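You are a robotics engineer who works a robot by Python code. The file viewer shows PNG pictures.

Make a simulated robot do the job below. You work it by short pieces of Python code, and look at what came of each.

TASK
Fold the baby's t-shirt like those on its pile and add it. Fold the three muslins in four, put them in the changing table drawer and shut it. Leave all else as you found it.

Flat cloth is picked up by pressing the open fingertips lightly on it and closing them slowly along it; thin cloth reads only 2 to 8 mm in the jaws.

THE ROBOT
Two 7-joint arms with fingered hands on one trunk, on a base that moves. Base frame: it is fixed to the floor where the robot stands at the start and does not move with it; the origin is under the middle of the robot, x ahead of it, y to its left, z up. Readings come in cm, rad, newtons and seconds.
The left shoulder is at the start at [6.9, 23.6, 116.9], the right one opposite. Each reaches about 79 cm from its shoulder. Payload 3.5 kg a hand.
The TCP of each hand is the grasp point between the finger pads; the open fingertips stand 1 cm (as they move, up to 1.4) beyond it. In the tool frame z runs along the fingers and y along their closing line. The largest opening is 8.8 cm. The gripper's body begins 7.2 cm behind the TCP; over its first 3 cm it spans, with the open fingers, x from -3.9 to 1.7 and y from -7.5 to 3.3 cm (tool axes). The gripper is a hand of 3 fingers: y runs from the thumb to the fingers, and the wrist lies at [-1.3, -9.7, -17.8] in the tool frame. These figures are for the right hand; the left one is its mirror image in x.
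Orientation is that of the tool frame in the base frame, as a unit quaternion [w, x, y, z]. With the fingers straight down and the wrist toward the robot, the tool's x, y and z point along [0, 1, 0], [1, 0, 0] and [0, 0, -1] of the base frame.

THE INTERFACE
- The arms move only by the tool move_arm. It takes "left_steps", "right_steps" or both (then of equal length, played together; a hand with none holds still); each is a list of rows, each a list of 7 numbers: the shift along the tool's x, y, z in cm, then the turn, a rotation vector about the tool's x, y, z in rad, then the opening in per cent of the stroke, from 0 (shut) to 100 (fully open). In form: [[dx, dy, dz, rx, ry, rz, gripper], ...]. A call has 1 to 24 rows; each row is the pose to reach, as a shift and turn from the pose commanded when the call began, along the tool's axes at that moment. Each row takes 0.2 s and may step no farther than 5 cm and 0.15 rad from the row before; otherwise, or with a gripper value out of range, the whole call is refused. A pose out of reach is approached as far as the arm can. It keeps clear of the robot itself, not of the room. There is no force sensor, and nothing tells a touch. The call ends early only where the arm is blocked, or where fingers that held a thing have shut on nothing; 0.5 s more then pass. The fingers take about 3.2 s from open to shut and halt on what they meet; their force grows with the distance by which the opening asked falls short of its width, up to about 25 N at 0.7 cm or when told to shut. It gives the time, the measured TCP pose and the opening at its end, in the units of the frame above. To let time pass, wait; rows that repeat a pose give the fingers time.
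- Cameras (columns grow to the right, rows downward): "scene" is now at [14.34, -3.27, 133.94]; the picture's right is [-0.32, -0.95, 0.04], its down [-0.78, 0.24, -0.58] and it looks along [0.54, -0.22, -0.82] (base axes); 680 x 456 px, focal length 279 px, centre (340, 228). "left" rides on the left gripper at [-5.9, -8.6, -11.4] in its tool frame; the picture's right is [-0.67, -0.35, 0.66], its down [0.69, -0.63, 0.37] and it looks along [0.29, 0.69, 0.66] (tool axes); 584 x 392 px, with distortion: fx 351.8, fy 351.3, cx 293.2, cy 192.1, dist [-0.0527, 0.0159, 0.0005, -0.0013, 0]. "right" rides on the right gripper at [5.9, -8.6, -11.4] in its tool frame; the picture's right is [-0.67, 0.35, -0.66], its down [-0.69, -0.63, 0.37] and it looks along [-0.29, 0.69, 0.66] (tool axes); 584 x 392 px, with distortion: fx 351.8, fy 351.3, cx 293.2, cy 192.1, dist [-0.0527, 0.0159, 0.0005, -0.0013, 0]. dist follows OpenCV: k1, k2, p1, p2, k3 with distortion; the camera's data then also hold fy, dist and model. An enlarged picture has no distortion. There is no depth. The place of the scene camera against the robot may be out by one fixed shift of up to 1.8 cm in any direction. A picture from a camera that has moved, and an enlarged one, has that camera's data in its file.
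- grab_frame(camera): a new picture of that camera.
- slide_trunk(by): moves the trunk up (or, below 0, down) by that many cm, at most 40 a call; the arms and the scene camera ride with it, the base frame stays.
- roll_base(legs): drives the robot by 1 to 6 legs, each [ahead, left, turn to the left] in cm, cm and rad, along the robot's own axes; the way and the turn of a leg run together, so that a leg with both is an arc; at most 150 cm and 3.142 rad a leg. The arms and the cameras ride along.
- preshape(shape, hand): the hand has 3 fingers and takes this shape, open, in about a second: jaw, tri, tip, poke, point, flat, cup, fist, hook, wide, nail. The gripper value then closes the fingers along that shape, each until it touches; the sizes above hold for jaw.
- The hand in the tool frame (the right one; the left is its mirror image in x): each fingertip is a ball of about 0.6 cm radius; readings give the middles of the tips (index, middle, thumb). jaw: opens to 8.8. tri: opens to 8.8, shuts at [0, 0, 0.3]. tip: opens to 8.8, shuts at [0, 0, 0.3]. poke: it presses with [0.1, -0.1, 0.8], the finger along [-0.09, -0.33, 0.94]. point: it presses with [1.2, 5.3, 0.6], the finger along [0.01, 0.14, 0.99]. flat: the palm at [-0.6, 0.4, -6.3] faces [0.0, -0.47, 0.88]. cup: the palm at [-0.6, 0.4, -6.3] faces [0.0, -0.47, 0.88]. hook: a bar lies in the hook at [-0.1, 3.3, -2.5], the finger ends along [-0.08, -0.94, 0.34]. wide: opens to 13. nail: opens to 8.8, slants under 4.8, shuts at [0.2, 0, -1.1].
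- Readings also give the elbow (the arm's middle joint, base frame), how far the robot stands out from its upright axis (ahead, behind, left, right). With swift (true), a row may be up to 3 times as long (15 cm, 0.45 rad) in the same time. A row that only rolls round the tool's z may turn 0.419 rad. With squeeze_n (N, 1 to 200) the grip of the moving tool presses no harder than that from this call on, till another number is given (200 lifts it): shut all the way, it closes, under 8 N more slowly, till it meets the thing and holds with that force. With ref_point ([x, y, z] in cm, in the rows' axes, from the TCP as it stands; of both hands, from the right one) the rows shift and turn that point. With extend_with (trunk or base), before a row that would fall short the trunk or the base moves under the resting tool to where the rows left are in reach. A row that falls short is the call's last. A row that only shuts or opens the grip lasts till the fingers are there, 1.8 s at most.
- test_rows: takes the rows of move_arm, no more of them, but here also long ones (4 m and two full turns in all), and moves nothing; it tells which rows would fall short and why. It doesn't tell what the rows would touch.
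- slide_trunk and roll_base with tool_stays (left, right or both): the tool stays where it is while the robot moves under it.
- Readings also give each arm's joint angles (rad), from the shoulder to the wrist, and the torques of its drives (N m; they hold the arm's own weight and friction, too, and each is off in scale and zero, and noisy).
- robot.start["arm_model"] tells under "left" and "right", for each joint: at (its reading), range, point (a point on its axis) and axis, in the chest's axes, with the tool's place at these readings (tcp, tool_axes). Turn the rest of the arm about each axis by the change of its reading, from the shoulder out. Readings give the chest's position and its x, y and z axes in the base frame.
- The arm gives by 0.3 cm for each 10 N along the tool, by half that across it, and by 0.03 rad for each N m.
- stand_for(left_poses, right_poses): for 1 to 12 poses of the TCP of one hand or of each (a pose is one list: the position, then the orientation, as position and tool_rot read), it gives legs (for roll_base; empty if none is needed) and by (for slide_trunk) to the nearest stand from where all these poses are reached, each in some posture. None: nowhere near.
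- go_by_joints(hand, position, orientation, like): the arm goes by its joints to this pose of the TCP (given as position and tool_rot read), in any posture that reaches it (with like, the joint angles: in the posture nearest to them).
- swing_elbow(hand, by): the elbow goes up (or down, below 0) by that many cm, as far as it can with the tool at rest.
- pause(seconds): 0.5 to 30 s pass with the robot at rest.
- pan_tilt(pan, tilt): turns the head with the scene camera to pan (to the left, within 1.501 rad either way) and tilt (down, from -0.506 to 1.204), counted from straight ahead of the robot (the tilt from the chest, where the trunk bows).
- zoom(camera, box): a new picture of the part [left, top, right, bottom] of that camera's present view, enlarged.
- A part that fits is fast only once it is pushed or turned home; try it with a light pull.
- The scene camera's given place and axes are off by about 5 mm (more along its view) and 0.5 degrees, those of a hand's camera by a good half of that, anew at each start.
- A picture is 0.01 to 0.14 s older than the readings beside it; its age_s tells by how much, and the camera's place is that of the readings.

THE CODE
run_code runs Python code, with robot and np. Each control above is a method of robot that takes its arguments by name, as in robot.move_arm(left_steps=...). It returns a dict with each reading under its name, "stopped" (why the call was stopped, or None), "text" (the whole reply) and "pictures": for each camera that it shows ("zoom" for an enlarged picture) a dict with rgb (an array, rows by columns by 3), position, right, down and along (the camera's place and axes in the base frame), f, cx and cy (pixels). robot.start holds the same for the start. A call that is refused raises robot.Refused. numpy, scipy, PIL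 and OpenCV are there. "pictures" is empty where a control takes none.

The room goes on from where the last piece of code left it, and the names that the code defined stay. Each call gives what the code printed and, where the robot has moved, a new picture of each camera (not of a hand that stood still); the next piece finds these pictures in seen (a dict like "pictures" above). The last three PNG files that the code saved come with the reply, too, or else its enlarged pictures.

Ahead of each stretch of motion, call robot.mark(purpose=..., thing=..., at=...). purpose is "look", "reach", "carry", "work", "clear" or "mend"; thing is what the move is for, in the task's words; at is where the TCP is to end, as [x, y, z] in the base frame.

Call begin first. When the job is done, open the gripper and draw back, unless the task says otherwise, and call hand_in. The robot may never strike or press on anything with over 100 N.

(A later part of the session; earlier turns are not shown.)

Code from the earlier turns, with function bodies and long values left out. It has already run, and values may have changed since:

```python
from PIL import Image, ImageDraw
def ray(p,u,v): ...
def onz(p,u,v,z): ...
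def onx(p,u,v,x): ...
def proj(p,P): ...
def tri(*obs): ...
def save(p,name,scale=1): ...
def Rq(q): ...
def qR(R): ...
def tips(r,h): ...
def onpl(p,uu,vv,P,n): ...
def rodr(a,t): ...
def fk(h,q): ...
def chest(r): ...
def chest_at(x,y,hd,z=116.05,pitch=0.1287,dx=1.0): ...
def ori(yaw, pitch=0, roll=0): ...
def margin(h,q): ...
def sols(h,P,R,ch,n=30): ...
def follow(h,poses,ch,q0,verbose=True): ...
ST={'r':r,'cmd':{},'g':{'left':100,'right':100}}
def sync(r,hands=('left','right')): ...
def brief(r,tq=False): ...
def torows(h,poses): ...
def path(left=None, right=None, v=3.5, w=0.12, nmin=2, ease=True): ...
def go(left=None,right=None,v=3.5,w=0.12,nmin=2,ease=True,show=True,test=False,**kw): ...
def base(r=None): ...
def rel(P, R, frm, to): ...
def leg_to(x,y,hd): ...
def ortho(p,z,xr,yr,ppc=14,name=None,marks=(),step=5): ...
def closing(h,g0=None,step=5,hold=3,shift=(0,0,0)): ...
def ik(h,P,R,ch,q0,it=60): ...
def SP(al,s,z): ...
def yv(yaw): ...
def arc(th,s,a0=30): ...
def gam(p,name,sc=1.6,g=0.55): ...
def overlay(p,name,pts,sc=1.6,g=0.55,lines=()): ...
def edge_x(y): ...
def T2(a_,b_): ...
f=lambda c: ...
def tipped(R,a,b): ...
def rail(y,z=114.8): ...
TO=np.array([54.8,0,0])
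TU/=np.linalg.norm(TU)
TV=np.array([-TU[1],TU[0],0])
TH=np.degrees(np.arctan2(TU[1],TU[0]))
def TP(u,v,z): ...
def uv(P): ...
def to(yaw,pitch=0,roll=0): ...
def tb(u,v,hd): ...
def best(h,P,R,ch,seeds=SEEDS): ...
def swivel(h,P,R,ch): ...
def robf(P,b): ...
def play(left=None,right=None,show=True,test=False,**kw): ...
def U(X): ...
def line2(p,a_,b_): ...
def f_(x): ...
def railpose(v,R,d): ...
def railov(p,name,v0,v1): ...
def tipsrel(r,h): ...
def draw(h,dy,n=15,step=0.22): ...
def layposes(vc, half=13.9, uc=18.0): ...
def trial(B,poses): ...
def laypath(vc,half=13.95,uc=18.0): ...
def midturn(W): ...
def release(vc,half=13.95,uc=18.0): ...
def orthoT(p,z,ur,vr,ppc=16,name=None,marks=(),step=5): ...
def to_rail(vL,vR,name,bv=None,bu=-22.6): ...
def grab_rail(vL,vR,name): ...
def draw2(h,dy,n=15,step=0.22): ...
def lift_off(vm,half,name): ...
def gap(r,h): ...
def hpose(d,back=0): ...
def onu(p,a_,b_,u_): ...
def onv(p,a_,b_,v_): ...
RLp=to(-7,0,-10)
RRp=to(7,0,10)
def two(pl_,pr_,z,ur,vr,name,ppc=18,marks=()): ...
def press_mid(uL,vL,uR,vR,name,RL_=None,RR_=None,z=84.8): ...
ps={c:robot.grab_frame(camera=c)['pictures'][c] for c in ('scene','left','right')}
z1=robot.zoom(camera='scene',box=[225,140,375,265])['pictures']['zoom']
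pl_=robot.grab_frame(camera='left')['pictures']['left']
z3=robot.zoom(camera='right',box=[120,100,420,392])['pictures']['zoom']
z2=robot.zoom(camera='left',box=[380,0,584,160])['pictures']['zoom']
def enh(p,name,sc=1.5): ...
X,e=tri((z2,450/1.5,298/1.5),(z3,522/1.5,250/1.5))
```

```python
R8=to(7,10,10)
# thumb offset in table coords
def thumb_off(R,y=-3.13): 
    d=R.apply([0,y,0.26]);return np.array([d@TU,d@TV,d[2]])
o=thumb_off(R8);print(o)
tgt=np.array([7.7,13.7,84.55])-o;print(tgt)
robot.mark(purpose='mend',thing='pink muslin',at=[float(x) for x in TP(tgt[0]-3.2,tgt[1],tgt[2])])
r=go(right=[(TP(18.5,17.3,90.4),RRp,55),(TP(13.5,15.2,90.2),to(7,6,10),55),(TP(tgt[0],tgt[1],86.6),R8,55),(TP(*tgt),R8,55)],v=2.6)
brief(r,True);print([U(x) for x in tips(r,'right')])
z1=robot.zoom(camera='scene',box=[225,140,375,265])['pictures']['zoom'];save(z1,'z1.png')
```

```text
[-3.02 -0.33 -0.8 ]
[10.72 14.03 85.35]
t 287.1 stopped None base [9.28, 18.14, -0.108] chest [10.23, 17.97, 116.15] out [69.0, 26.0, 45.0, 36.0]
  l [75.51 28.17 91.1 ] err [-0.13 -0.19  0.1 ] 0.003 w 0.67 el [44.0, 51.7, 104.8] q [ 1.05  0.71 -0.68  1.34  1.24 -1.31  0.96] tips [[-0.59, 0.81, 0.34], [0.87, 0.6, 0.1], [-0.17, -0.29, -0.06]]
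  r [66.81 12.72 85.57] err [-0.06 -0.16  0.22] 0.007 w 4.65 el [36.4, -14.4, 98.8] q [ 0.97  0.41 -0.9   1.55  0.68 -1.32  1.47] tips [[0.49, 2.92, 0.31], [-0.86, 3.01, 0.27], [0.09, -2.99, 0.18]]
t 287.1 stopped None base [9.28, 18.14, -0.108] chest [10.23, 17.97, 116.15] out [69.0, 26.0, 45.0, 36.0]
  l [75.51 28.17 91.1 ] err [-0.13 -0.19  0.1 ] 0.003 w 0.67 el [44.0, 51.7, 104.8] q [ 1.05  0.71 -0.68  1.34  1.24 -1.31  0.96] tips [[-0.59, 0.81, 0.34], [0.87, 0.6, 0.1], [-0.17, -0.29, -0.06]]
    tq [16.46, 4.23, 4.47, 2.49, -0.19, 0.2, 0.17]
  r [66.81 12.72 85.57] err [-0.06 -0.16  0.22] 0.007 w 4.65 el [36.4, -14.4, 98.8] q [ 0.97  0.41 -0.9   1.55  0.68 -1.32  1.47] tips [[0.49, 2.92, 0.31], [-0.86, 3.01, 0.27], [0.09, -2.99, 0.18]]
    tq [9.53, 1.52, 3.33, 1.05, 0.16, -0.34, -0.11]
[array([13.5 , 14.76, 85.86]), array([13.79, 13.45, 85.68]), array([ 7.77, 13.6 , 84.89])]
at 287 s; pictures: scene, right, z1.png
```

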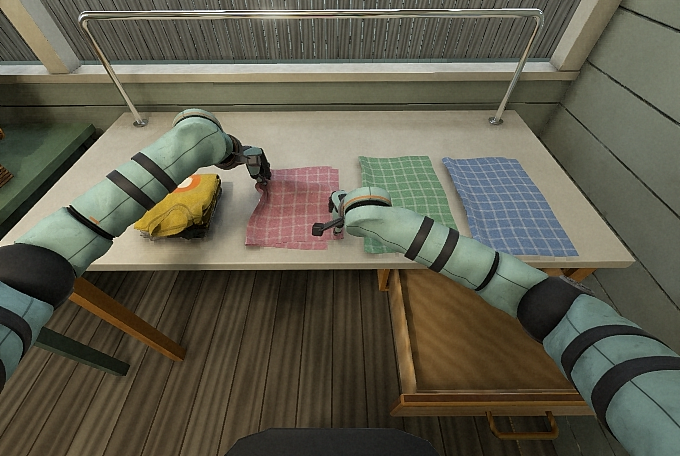

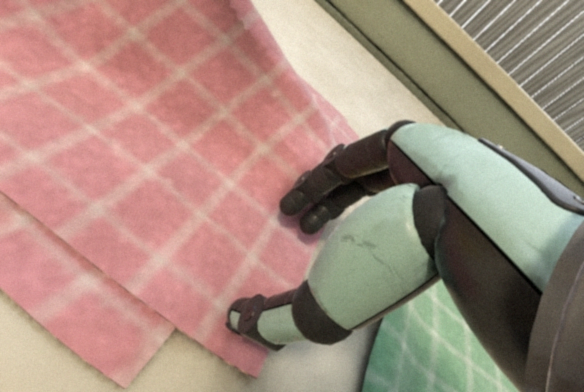

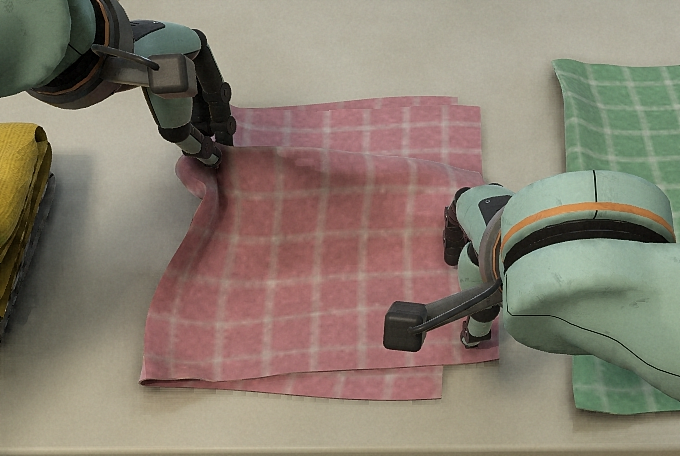

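```python
p=seen['right']
a=np.array(U(onz(p,125,387,84.2)));b=np.array(U(onz(p,177,328,84.4)));c=np.array(U(onz(p,258,377,84.3)));print(a,b,c)
d=min(3.0,b[0]-a[0]+0.2)
r=go(right=[(TP(tgt[0]-d,tgt[1],tgt[2]),R8,55)],v=0.9)
z1=robot.zoom(camera='scene',box=[225,140,375,265])['pictures']['zoom'];save(z1,'z1.png')
pl_=robot.grab_frame(camera='left')['pictures']['left'];save(pl_,'l.png',1.5)
```

```text
[ 3.77 15.34 84.2 ] [ 6.03 15.25 84.4 ] [ 6.65 11.84 84.3 ]
t 288.4 stopped None base [9.28, 18.14, -0.108] chest [10.34, 17.96, 116.14] out [69.0, 26.0, 45.0, 37.0]
  l [75.59 28.16 91.05] err [-0.05 -0.2   0.05] 0.003 w 0.67 el [44.0, 51.7, 104.8] q [ 1.05  0.71 -0.68  1.34  1.24 -1.31  0.97] tips [[-0.59, 0.81, 0.34], [0.87, 0.6, 0.1], [-0.11, -0.3, 0.09]]
  r [64.46 13.01 85.57] err [ 0.04 -0.12  0.22] 0.007 w 4.71 el [35.3, -15.0, 97.7] q [ 0.92  0.42 -0.9   1.66  0.66 -1.4   1.52] tips [[0.49, 2.92, 0.31], [-0.86, 3.01, 0.27], [0.13, -2.9, 0.21]]
at 288 s; pictures: scene, right, z1.png, l.png
```

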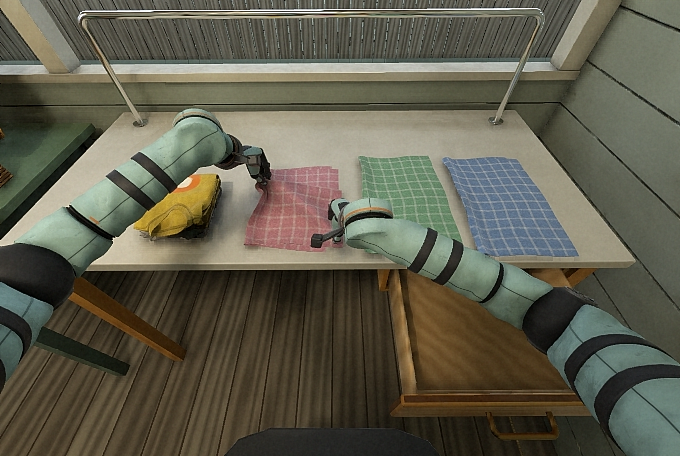

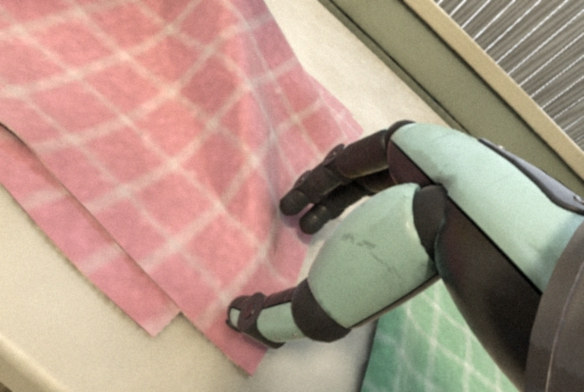

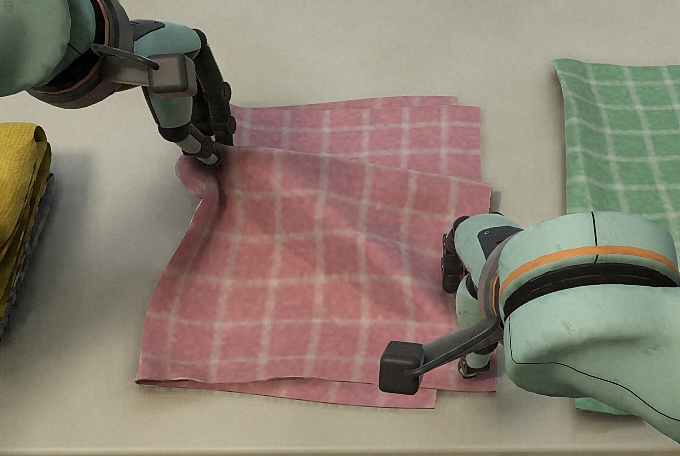

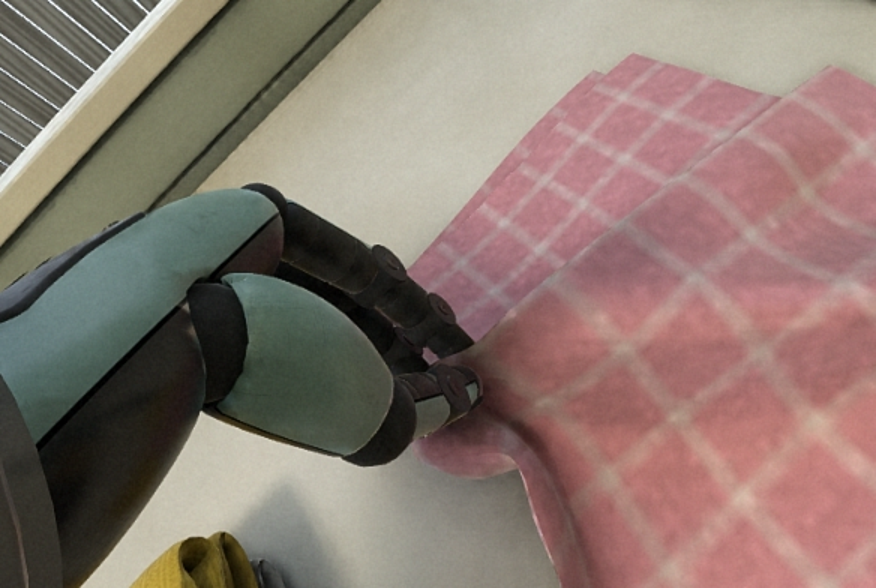

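```python
u0=tgt[0]-d;v0=tgt[1];zt=tgt[2]
robot.mark(purpose='mend',thing='pink muslin',at=[float(x) for x in TP(u0-3.7,v0+3.7,zt+0.15)])
r=go(left=[(TP(16.9,30.2,89.6),RLp,0)],right=[(TP(u0-1.5,v0,zt),R8,55)],v=0.9,show=False)
r=go(right=[(TP(u0-1.3,v0+0.3,zt+1.6),R8,55),(TP(u0-0.5,v0+3.5,zt+1.7),R8,55),(TP(u0-0.4,v0+3.7,zt+0.15),R8,55)],v=1.8,show=False)
r=go(left=[(TP(14.8,30.2,87.3),RLp,0)],right=[(TP(u0-3.7,v0+3.7,zt+0.15),R8,55)],v=1.0)
print([U(x) for x in tips(r,'right')])
z1=robot.zoom(camera='scene',box=[225,150,375,275])['pictures']['zoom'];save(z1,'z1.png')
```

```text
t 292.5 stopped None base [9.28, 18.14, -0.108] chest [10.34, 17.97, 116.13] out [66.0, 26.0, 46.0, 34.0]
  l [72.48 28.38 87.29] err [-0.07 -0.19 -0.01] 0.003 w 0.67 el [41.9, 53.4, 102.4] q [ 0.94  0.73 -0.69  1.47  1.16 -1.27  1.03] tips [[-0.59, 0.81, 0.34], [0.87, 0.6, 0.1], [-0.11, -0.3, 0.09]]
  r [61.19 17.06 85.64] err [ 0.08 -0.12  0.14] 0.007 w 4.92 el [34.8, -12.4, 96.1] q [ 0.89  0.33 -0.93  1.72  0.62 -1.54  1.62] tips [[0.49, 2.92, 0.31], [-0.86, 3.01, 0.27], [0.04, -3.07, 0.17]]
[array([ 7.47, 18.52, 85.93]), array([ 7.77, 17.21, 85.75]), array([ 1.67, 17.3 , 84.95])]
at 292 s; pictures: scene, right, left, z1.png
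```

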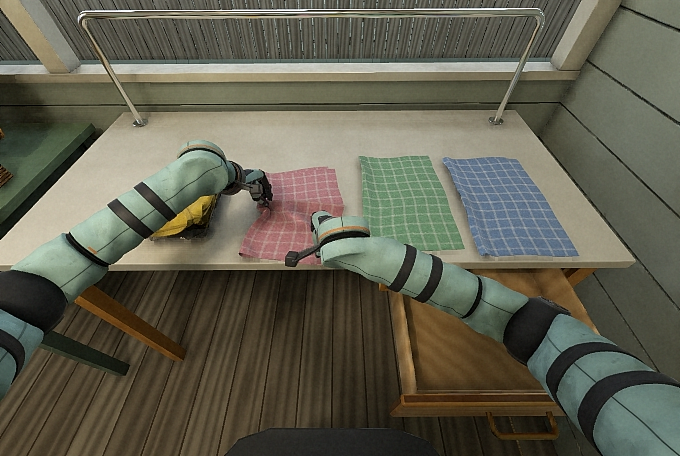

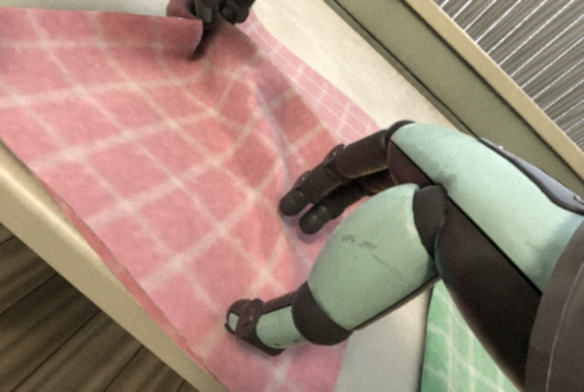

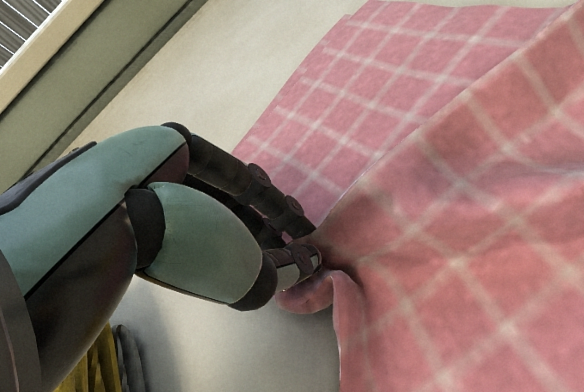

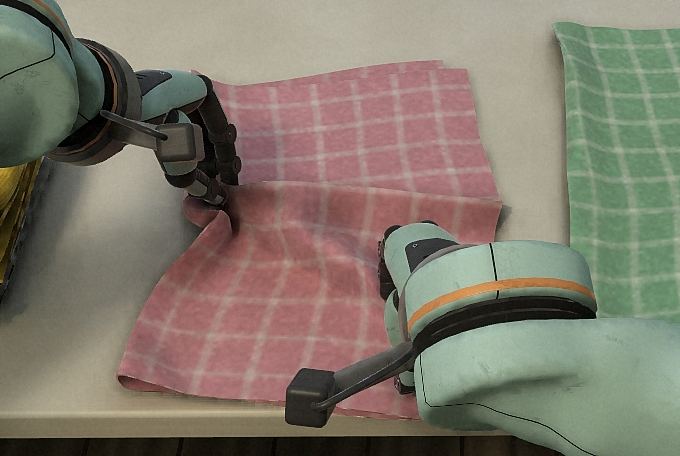

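```python
I=orthoT(z1,84.6,(-3,35),(8,38),ppc=24)
import cv2
def clahe(im,c=3.0):
    lab=cv2.cvtColor(np.array(im),cv2.COLOR_RGB2LAB);lab[...,0]=cv2.createCLAHE(c,(4,4)).apply(lab[...,0]);return Image.fromarray(cv2.cvtColor(lab,cv2.COLOR_LAB2RGB))
clahe(I).save('o.png')
clahe(orthoT(seen['left'],84.6,(-3,35),(8,38),ppc=24)).save('o2.png')
```

```text
at 292 s; pictures: o.png, o2.png
```

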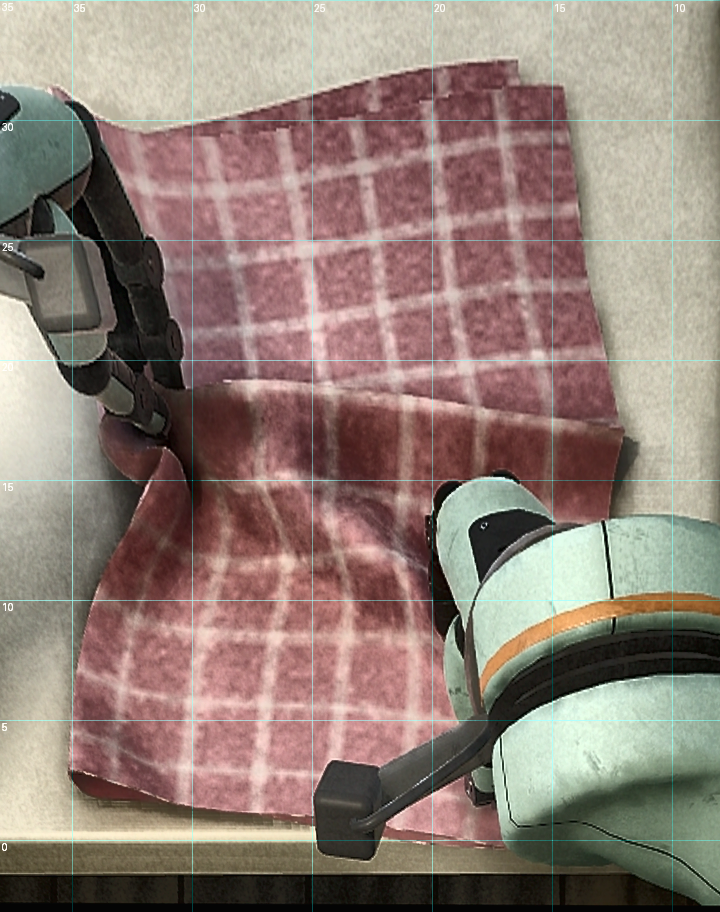

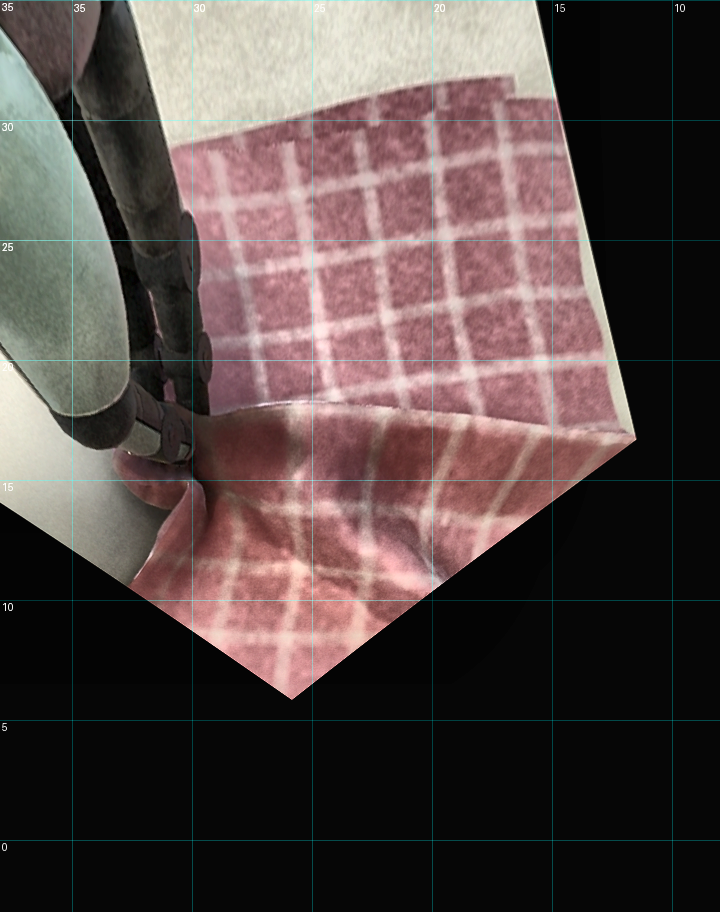

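```python
robot.mark(purpose='mend',thing='pink muslin',at=[float(x) for x in TP(15.2,18.3,84.85)])
r=go(right=[(TP(5.5,17.8,88.3),R8,52),(TP(11.5,18.2,89.8),to(7,4,10),44),(TP(15.1,18.3,88.3),RRp,40),(TP(15.2,18.3,86),RRp,40),(TP(15.2,18.3,84.85),RRp,40)],v=2.6,show=False)
brief(r,True);print([U(x) for x in tips(r,'right')])
pl_=robot.grab_frame(camera='left')['pictures']['left'];save(pl_,'l.png',1.5)
z1=robot.zoom(camera='scene',box=[225,150,375,275])['pictures']['zoom'];save(z1,'z1.png')
```

```text
t 294.6 stopped None base [9.28, 18.13, -0.108] chest [10.29, 17.99, 116.16] out [68.0, 26.0, 46.0, 30.0]
  l [72.44 28.41 87.35] err [-0.11 -0.16  0.05] 0.003 w 0.67 el [41.9, 53.4, 102.5] q [ 0.94  0.73 -0.69  1.47  1.16 -1.27  1.03] tips [[-0.59, 0.81, 0.34], [0.87, 0.6, 0.1], [-0.11, -0.3, 0.09]]
    tq [15.32, 4.2, 4.66, 2.51, -0.18, 0.16, 0.15]
  r [71.81 16.59 85.16] err [ 0.06 -0.1   0.31] 0.015 w 3.63 el [39.9, -6.8, 102.2] q [ 1.17  0.19 -0.83  1.06  0.86 -1.26  1.24] tips [[0.5, 2.35, 0.31], [-0.94, 2.27, 0.11], [0.0, -2.44, 0.25]]
    tq [10.2, 1.78, 2.4, 1.83, 0.44, -0.32, 0.06]
[array([17.53, 19.06, 84.97]), array([17.64, 17.6 , 84.91]), array([12.84, 17.93, 84.88])]
at 295 s; pictures: scene, right, l.png, z1.png
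```

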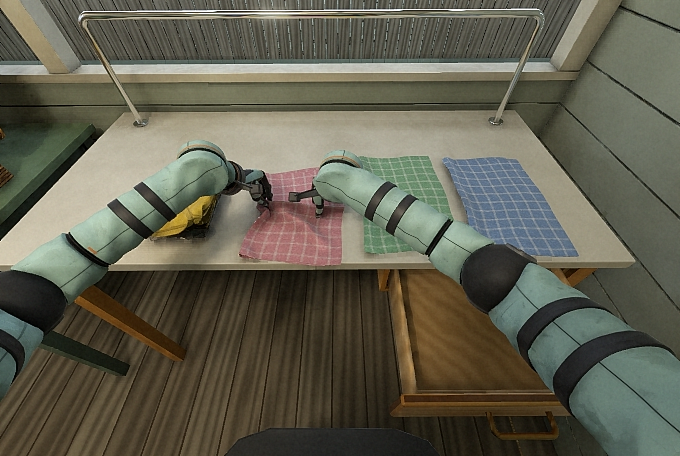

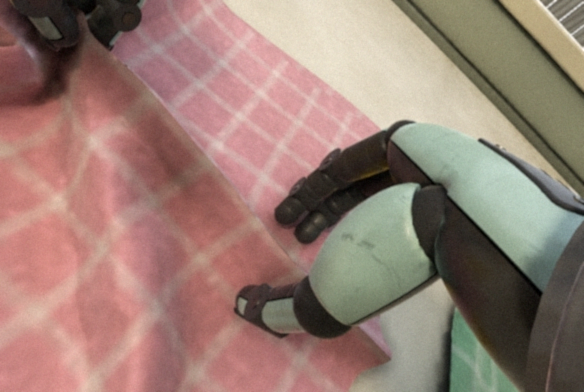

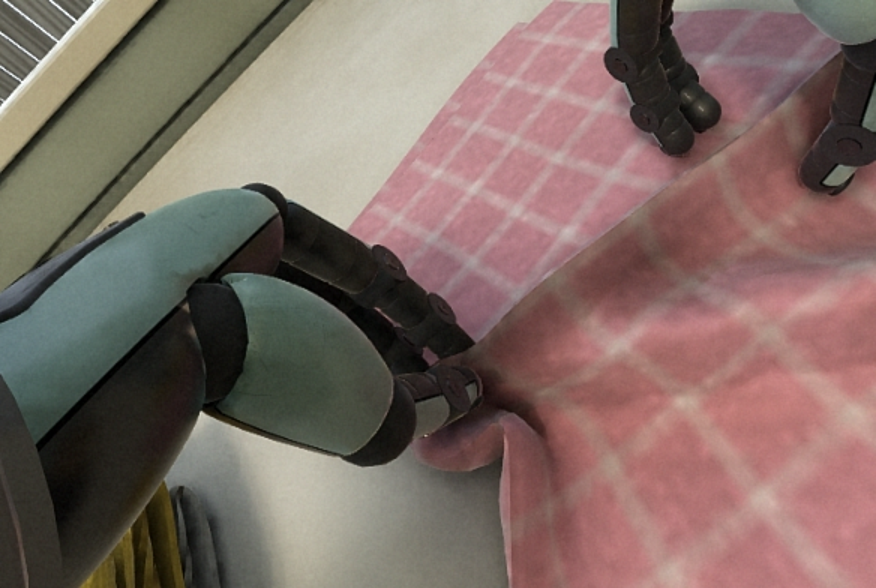

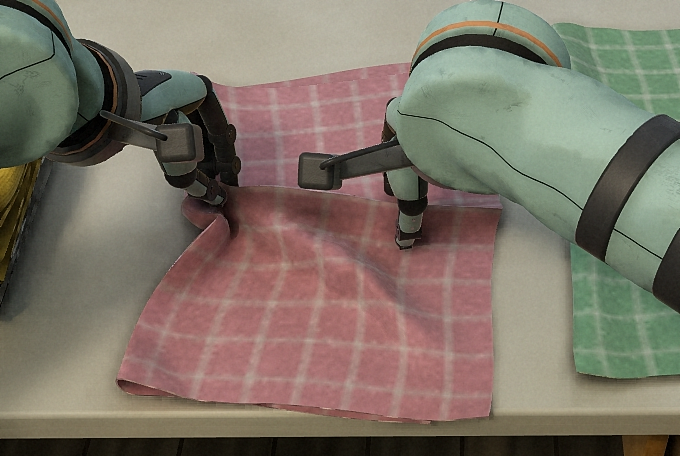

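```python
robot.mark(purpose='work',thing='pink muslin',at=[float(x) for x in TP(15.0,18.3,94)])
r=play(right=closing('right',hold=1),squeeze_n=15,show=False)
r=go(left=[(TP(14.9,30.2,88.0),RLp,0),(TP(15,30.3,94.6),RLp,0)],right=[(TP(15.1,18.3,87.3),RRp,0),(TP(15.0,18.3,94),RRp,0)],v=1.8)
z1=robot.zoom(camera='scene',box=[225,140,375,265])['pictures']['zoom'];save(z1,'z1.png')
```

```text
t 299.0 stopped None base [9.28, 18.14, -0.108] chest [10.44, 17.99, 116.12] out [67.0, 26.0, 47.0, 31.0]
  l [72.78 28.49 94.68] err [ 0.03 -0.16  0.08] 0.003 w 0.67 el [43.4, 54.0, 106.0] q [ 1.04  0.79 -0.66  1.54  1.31 -1.44  1.11] tips [[-0.59, 0.81, 0.34], [0.87, 0.6, 0.1], [-0.11, -0.3, 0.09]]
  r [71.59 16.58 94.01] err [ 0.04 -0.13  0.01] 0.009 w 1.03 el [41.5, -7.8, 105.5] q [ 1.26  0.25 -0.76  1.21  1.03 -1.52  1.34] tips [[0.47, 0.81, 0.13], [-0.86, 0.82, 0.24], [0.19, -0.38, 0.02]]
at 299 s; pictures: scene, right, left, z1.png
```

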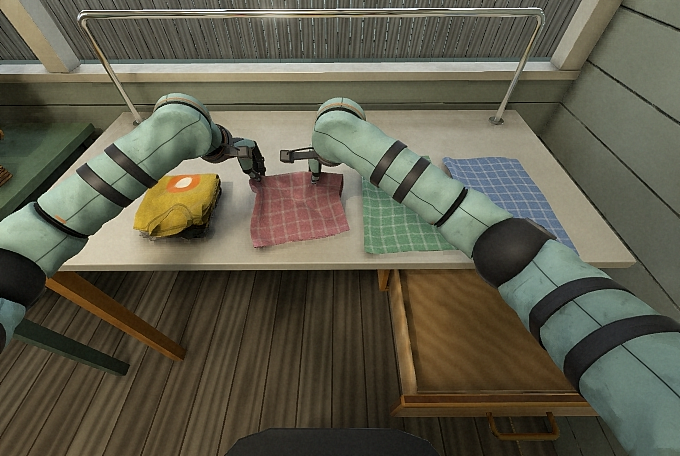

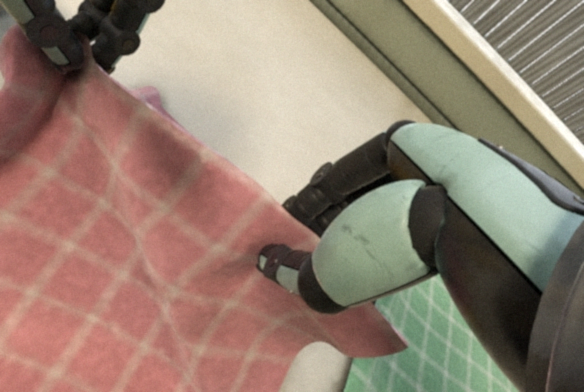

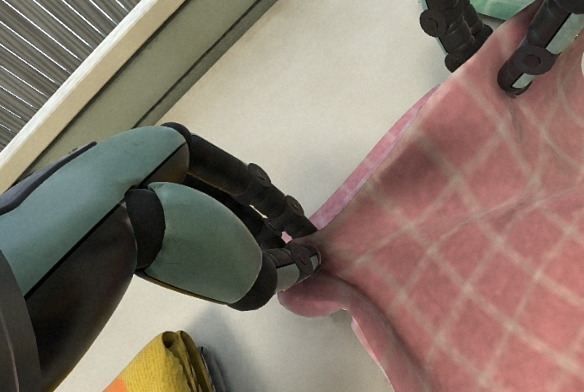

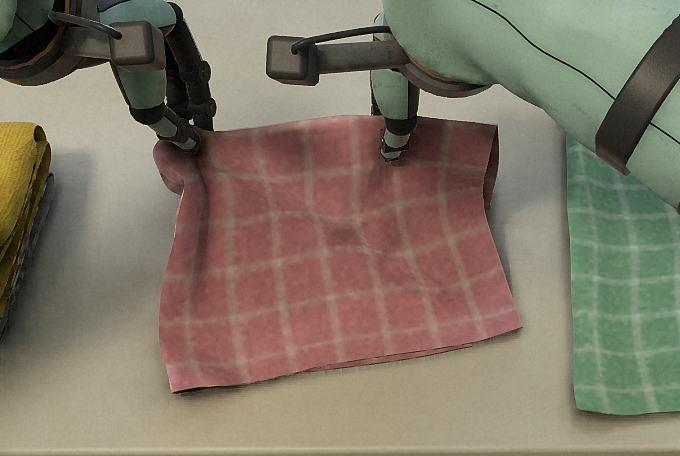

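```python
robot.mark(purpose='work',thing='pink muslin',at=[float(x) for x in TP(13,17.9,101.3)])
r=go(left=[(TP(14.6,30.3,100),RLp,0),(TP(13,30.0,103.6),RLp,0)],right=[(TP(14.6,18.2,97.8),RRp,0),(TP(13,17.9,101.3),RRp,0)],v=2.2)
z1=robot.zoom(camera='scene',box=[215,110,385,250])['pictures']['zoom'];save(z1,'z1.png')
```

```text
t 300.8 stopped None base [9.28, 18.14, -0.108] chest [10.43, 18.0, 116.12] out [65.0, 26.0, 48.0, 31.0]
  l [ 70.71  28.41 103.63] err [-0.02 -0.14  0.03] 0.003 w 0.67 el [44.4, 55.1, 110.8] q [ 1.18  0.89 -0.63  1.65  1.52 -1.65  1.27] tips [[-0.59, 0.81, 0.34], [0.87, 0.6, 0.1], [-0.11, -0.3, 0.09]]
  r [ 69.5   16.45 101.27] err [-0.02 -0.06 -0.03] 0.009 w 1.03 el [42.3, -8.7, 107.9] q [ 1.33  0.29 -0.68  1.36  1.18 -1.78  1.48] tips [[0.47, 0.81, 0.13], [-0.86, 0.82, 0.24], [0.19, -0.38, 0.02]]
at 302 s; pictures: scene, right, left, z1.png
```

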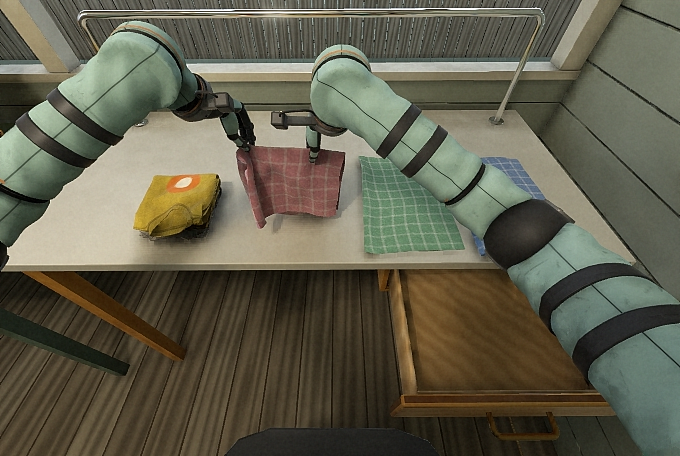

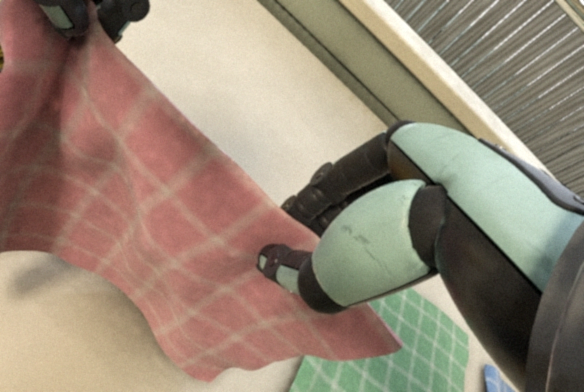

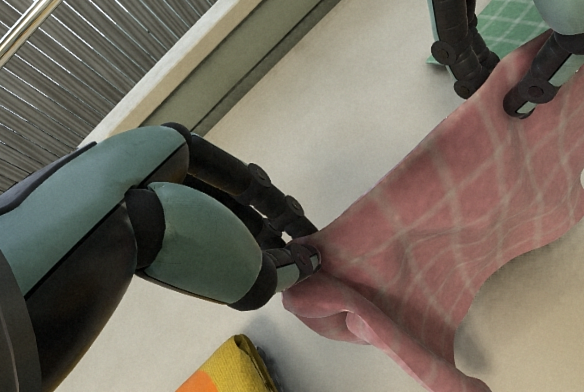

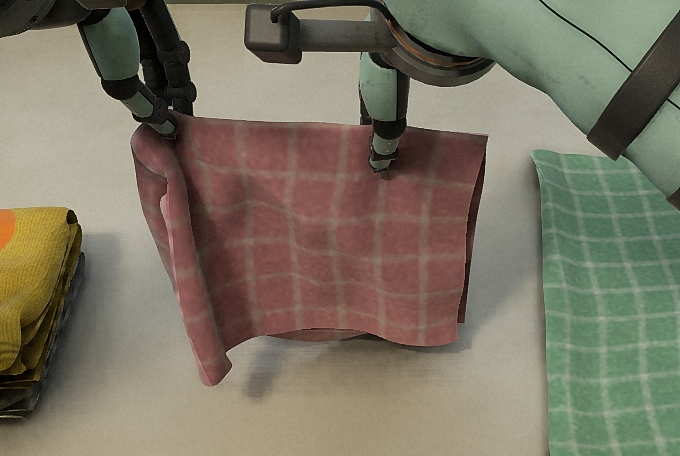

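```python
def lay_wps(vL,vR,dzR,zf,hang=16.3,uend=-4.2,u0=-19.5,pit0=-20,pit1=-3,rl=(-7,-10),rr=(7,10)):
    # waypoints for left and right: over the drawer, touch-down, laid
    zt=zf+hang
    S=[(-6,103.0,-6),(-15,zt+8,pit0+6),(u0,zt+1.5,pit0),(u0+1.5,zt-0.8,pit0),((u0+uend)/2+1.3,(zt+zf+2.5)/2-0.3,(pit0+pit1)/2),(uend,zf+2.6,pit1)]
    L=[(TP(u,vL,z),to(rl[0],p,rl[1]),0) for u,z,p in S]
    R=[(TP(u-(dzR*0.9 if i==len(S)-1 else 0),vR,z-(dzR if i<len(S)-1 else 0.3)),to(rr[0],p,rr[1]),0) for i,(u,z,p) in enumerate(S)]
    return L,R
for bu,bv in[(-55,-13),(-57,-13),(-53,-13),(-55,-15)]:
    B=tb(bu,bv,0);L,R=lay_wps(-12.4,-24.4,2.3,68.4)
    print(bu,bv,trial(B,{'left':[(P,Q) for P,Q,g in L],'right':[(P,Q) for P,Q,g in R]}))
```

```text
-55 -13 every row is in reach
-57 -13 every row is in reach
-53 -13 every row is in reach
-55 -15 every row is in reach
at 302 s; pictures: scene
```

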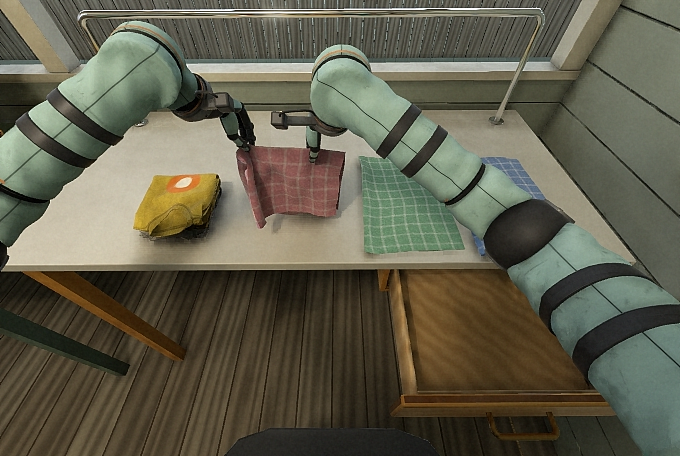

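```python
def short(t): return t.replace('\n',' | ')[:230]
for bu,bv in[(-49.5,-8),(-49.5,-12),(-51,-10)]:
    B=tb(bu,bv,0);L,R=lay_wps(-12.4,-24.4,2.3,68.4)
    print(bu,bv,'lay',short(trial(B,{'left':[(P,Q) for P,Q,g in L],'right':[(P,Q) for P,Q,g in R]})))
    print('   green',short(trial(B,{'left':[(TP(19.7,4.5,90),RLp),(TP(19.7,4.5,84.8),RLp)],'right':[(TP(19.7,-9,90),RRp),(TP(19.7,-9,84.8),RRp)]})))
    RLb=to(-15,0,-15)
    print('   blue',short(trial(B,{'left':[(TP(18.7,-20,90),RLb),(TP(18.7,-20,84.8),RLb)],'right':[(TP(18.7,-33,90),RRp),(TP(18.7,-33,84.8),RRp)]})))
```

```text
-49.5 -8 lay every row is in reach
   green every row is in reach
   blue left hand would fall short: row 1, 2 (row 1: the arm is stretched; short by 2.7 cm and 0.017 rad; the last pose is in reach with the trunk moved by -15.0 cm; with extend_with the robot looks for a place from which the rows are in 
-49.5 -12 lay every row is in reach
   green every row is in reach
   blue left hand would fall short: row 1, 2 (row 1: the arm is stretched; short by 0.3 cm and 0.0 rad; the last pose is in reach with the trunk moved by -15.0 cm; with extend_with the robot looks for a place from which the rows are in re
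-51 -10 lay every row is in reach
   green right hand would fall short: row 2 (row 2: the arm is stretched; short by 2.6 cm and 0.0 rad; the last pose is in reach with the trunk moved by -10.0 cm; with extend_with the robot looks for a place from which the rows are in reac
   blue left hand would fall short: row 1, 2 (row 1: the arm is stretched; short by 3.3 cm and 0.017 rad; the last pose is in reach with the trunk moved by -15.0 cm; with extend_with the robot looks for a place from which the rows are in
at 302 s; pictures: scene
```

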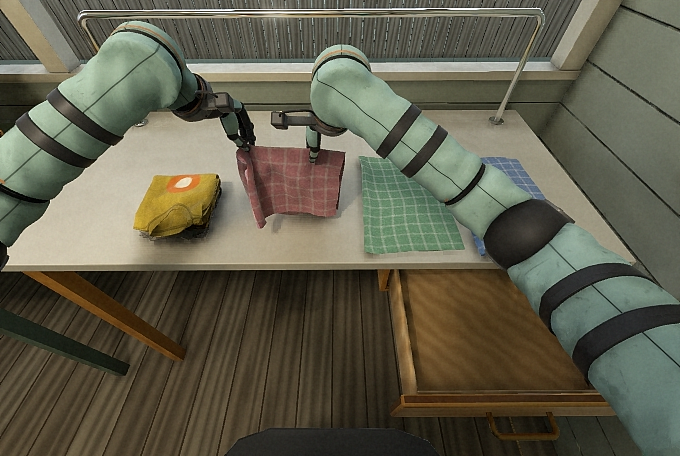

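```python
B=tb(-50,-11,0);ch=chest_at(*B);r=ST['r']
L,R=lay_wps(-12.4,-24.4,2.3,68.4)
for h,W in(('left',L),('right',R)):
    P0,Q0=rel(*ST['cmd'][h],base(),B)
    res=follow(h,[(P0,Q0)]+[(P,Q) for P,Q,g in W],ch,r[h+'_joint angles'],verbose=False)
    for q,e,el,w in res: print(h,np.round(q,2),'e %.2f m %.2f'%(e,margin(h,q)),'el',U(el),'w',U(w))
```

```text
left [ 1.18  0.89 -0.63  1.63  1.52 -1.64  1.25] e 0.01 m 0.88 el [-18.97  29.44 110.52] w [  0.84  11.39 120.88]
left [ 1.44  0.64 -0.97  2.03  1.68 -2.01  2.16] e 0.00 m 0.49 el [-14.21  20.55 113.63] w [-13.24  -7.15 121.21]
left [ 1.27  0.59 -1.15  2.22  1.56 -2.01  2.38] e 0.00 m 0.29 el [-15.6   20.66 107.58] w [-19.65  -7.46 111.82]
left [ 1.12  0.54 -1.26  2.22  1.44 -1.97  2.4 ] e 0.00 m 0.29 el [-17.63  20.5  102.75] w [-22.14  -7.71 105.76]
left [ 1.06  0.54 -1.26  2.14  1.35 -1.9   2.28] e 0.00 m 0.37 el [-18.63  20.86 101.19] w [-20.64  -7.71 103.46]
left [ 0.95  0.51 -1.26  1.87  0.98 -1.6   1.96] e 0.00 m 0.64 el [-20.68  20.92  98.28] w [-16.03  -7.36  96.37]
left [ 0.92  0.43 -1.31  1.55  0.64 -1.23  1.81] e 0.00 m 0.83 el [-21.54  19.07  96.53] w [-12.38  -7.03  88.77]
right [ 1.34  0.28 -0.68  1.32  1.18 -1.76  1.46] e 0.02 m 0.68 el [-14.3  -33.63 108.11] w [  1.02 -11.69 118.58]
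right [ 0.93  0.85 -0.49  2.23  1.71 -2.14  1.84] e 0.00 m 0.28 el [-22.28 -52.96 104.75] w [-13.24 -29.66 118.91]
right [ 0.62  0.83 -0.6   2.43  1.53 -2.12  1.91] e 0.01 m 0.08 el [-28.65 -54.28  98.46] w [-19.65 -29.34 109.52]
right [ 0.43  0.79 -0.69  2.42  1.35 -2.05  1.83] e 0.01 m 0.09 el [-33.47 -54.1   94.98] w [-22.14 -29.09 103.46]
right [ 0.42  0.76 -0.7   2.33  1.26 -1.95  1.72] e 0.00 m 0.19 el [-33.9  -53.66  94.37] w [-20.63 -29.09 101.16]
right [ 0.39  0.67 -0.7   2.01  0.9  -1.54  1.35] e 0.00 m 0.50 el [-34.48 -51.39  92.34] w [-16.02 -29.44  94.07]
right [ 0.38  0.61 -0.73  1.8   0.62 -1.2   1.2 ] e 0.00 m 0.71 el [-34.78 -49.88  91.24] w [-14.44 -29.77  88.47]
at 302 s; pictures: none, as the robot has not moved
```

```python
robot.mark(purpose='carry',thing='pink muslin',at=[float(x) for x in TP(-6.3,-24.4,70.7)])
leg=leg_to(*tb(-49.7,-12,0));print(leg)
r=robot.roll_base(legs=[leg]);print(r['text'][:300]);sync(r);brief(r);print(U(np.r_[base()[:2],0]),np.degrees(base()[2])-TH)
```

```text
[-2.494305390887835, -25.507162116112795, 0.007833835112074874]
t: 304.6
left_position: [65.56, 3.53, 103.67]
left_tool_rot: [0.054, 0.777, 0.624, -0.066]
left_grip_width: 0.67
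left_shape: jaw
left_fingertips: [[-0.59, 0.81, 0.34], [0.87, 0.6, 0.1], [-0.11, -0.3, 0.09]]
left_joint angles: [1.183, 0.888, -0.634, 1.655, 1.524, -1.649, 1.267]
left_joint torques: [1
t 304.6 stopped None base [4.01, -7.19, -0.101] chest [5.34, -7.18, 116.13] out [65.0, 25.0, 48.0, 31.0]
  l [ 65.56   3.53 103.67] err [0. 0. 0.] 0.000 w 0.67 el [39.2, 30.2, 110.8] q [ 1.18  0.89 -0.63  1.66  1.52 -1.65  1.27] tips [[-0.59, 0.81, 0.34], [0.87, 0.6, 0.1], [-0.11, -0.3, 0.09]]
  r [ 64.42  -8.43 101.28] err [0. 0. 0.] 0.000 w 1.03 el [37.4, -33.5, 107.9] q [ 1.33  0.29 -0.68  1.36  1.18 -1.78  1.48] tips [[0.47, 0.81, 0.13], [-0.86, 0.82, 0.24], [0.19, -0.38, 0.02]]
[-49.82 -12.23   0.  ] -0.04777523273170914
at 305 s; pictures: scene, right, left
```

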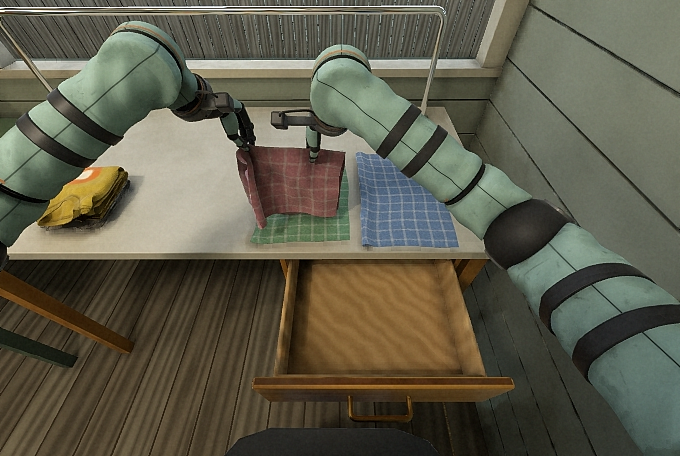

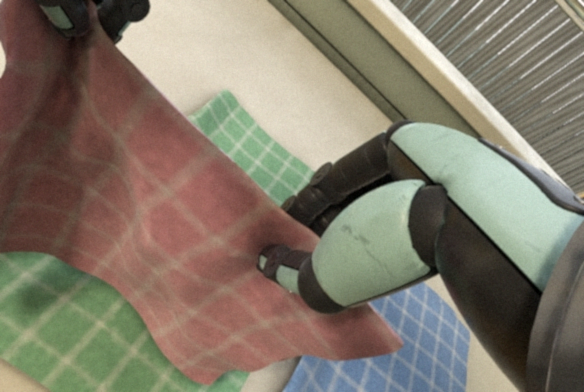

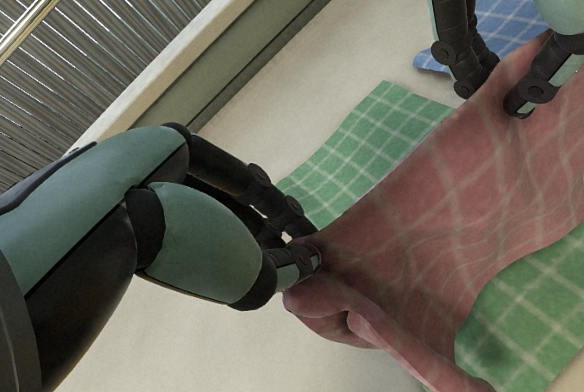

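```python
zd=robot.zoom(camera='scene',box=[240,245,530,440])['pictures']['zoom'];save(zd,'zd.png',1.6)
```

```text
at 307 s; pictures: zd.png
```

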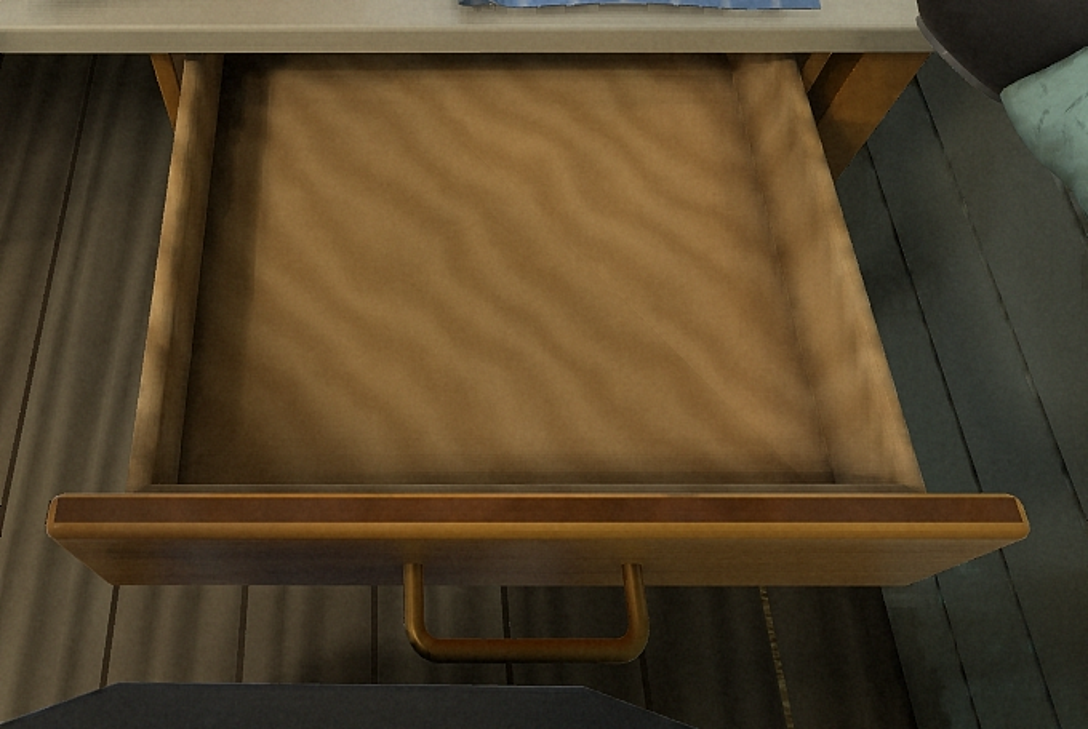

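```python
from scipy import ndimage
def samp(p,us,vs,z):
    UU,VV=np.meshgrid(us,vs,indexing='ij');P=TO[None]+UU.reshape(-1,1)*TU+VV.reshape(-1,1)*TV;P[:,2]=z
    q=proj(p,P);g=p['rgb'].astype(float).mean(2)
    return ndimage.map_coordinates(g,[q[:,1]-0.5,q[:,0]-0.5],order=1).reshape(UU.shape)
print(TO)
us=np.arange(-16,1,0.25);vs=np.arange(-19,-7,0.25)
def hp(a): return ndimage.gaussian_filter(a,1.0)-ndimage.gaussian_filter(a,7)
out=[]
for z in np.arange(64,74,0.4):
    a=hp(samp(ps['scene'],us,vs,z));b=hp(samp(zd,us,vs,z));out.append((round(z,1),round(float((a*b).sum()/np.sqrt((a*a).sum()*(b*b).sum())),2)))
print(out)
for nm,px in dict(lt=(152,485),lo=(130,485),ro=(925,490)).items(): print(nm,U(onz(zd,px[0]/1.6,px[1]/1.6,77.5)))
for z in (67.5,68.3,69.2): print(z,U(onz(zd,179/1.6,485/1.6,z)),U(onz(zd,834/1.6,483/1.6,z)))
```

```text
[54.8  0.   0. ]
[(np.float64(64.0), -0.17), (np.float64(64.4), -0.08), (np.float64(64.8), 0.02), (np.float64(65.2), 0.13), (np.float64(65.6), 0.24), (np.float64(66.0), 0.36), (np.float64(66.4), 0.47), (np.float64(66.8), 0.58), (np.float64(67.2), 0.68), (np.float64(67.6), 0.76), (np.float64(68.0), 0.82), (np.float64(68.4), 0.86), (np.float64(68.8), 0.87), (np.float64(69.2), 0.86), (np.float64(69.6), 0.81), (np.float64(70.0), 0.74), (np.float64(70.4), 0.64), (np.float64(70.8), 0.53), (np.float64(71.2), 0.4), (np.float64(71.6), 0.26), (np.float64(72.0), 0.13), (np.float64(72.4), -0.01), (np.float64(72.8), -0.14), (np.float64(73.2), -0.27), (np.float64(73.6), -0.38)]
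lt [-22.13  -0.87  77.5 ]
lo [-22.13   0.22  77.5 ]
ro [-22.33 -39.06  77.5 ]
67.5 [-20.04  -0.51  67.5 ] [-19.91 -38.63  67.5 ]
68.3 [-20.2   -0.65  68.3 ] [-20.08 -38.31  68.3 ]
69.2 [-20.39  -0.8   69.2 ] [-20.27 -37.96  69.2 ]
at 307 s; pictures: none, as the robot has not moved
```

```python
ZF=68.8
def pair(u,z,p,vL,vR,dz,du=0,g=0,rl=(-7,-10),rr=(7,10)):
    return (TP(u,vL,z),to(rl[0],p,rl[1]),g),(TP(u+du,vR,z-dz),to(rr[0],p,rr[1]),g)
vL,vR=-11.8,-23.9
W=[pair(-1,103.4,-3,-4.5,-16.6,2.3),pair(-9,101,-9,-10.8,-22.9,2.3),pair(-15.5,94,-15,vL,vR,2.3),pair(-18.5,87.0,-20,vL,vR,2.3)]
r=go(left=[w[0] for w in W],right=[w[1] for w in W],v=3.0)
zd=robot.zoom(camera='scene',box=[240,245,530,440])['pictures']['zoom'];save(zd,'zd.png',1.4)
```

```text
t 311.0 stopped None base [4.01, -7.18, -0.101] chest [5.22, -7.15, 116.09] out [40.0, 25.0, 39.0, 50.0]
  l [35.23 -9.78 87.02] err [0.02 0.11 0.02] 0.007 w 0.65 el [39.7, 23.1, 103.9] q [ 1.13  0.61 -1.24  2.27  1.46 -1.95  2.37] tips [[-0.59, 0.81, 0.34], [0.87, 0.6, 0.1], [-0.11, -0.3, 0.09]]
  r [ 34.03 -21.84  84.75] err [0.03 0.09 0.05] 0.006 w 1.03 el [19.1, -51.0, 95.9] q [ 0.53  0.78 -0.76  2.42  1.39 -2.08  1.93] tips [[0.47, 0.81, 0.13], [-0.86, 0.82, 0.24], [0.19, -0.38, 0.02]]
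at 312 s; pictures: scene, right, left, zd.png
```

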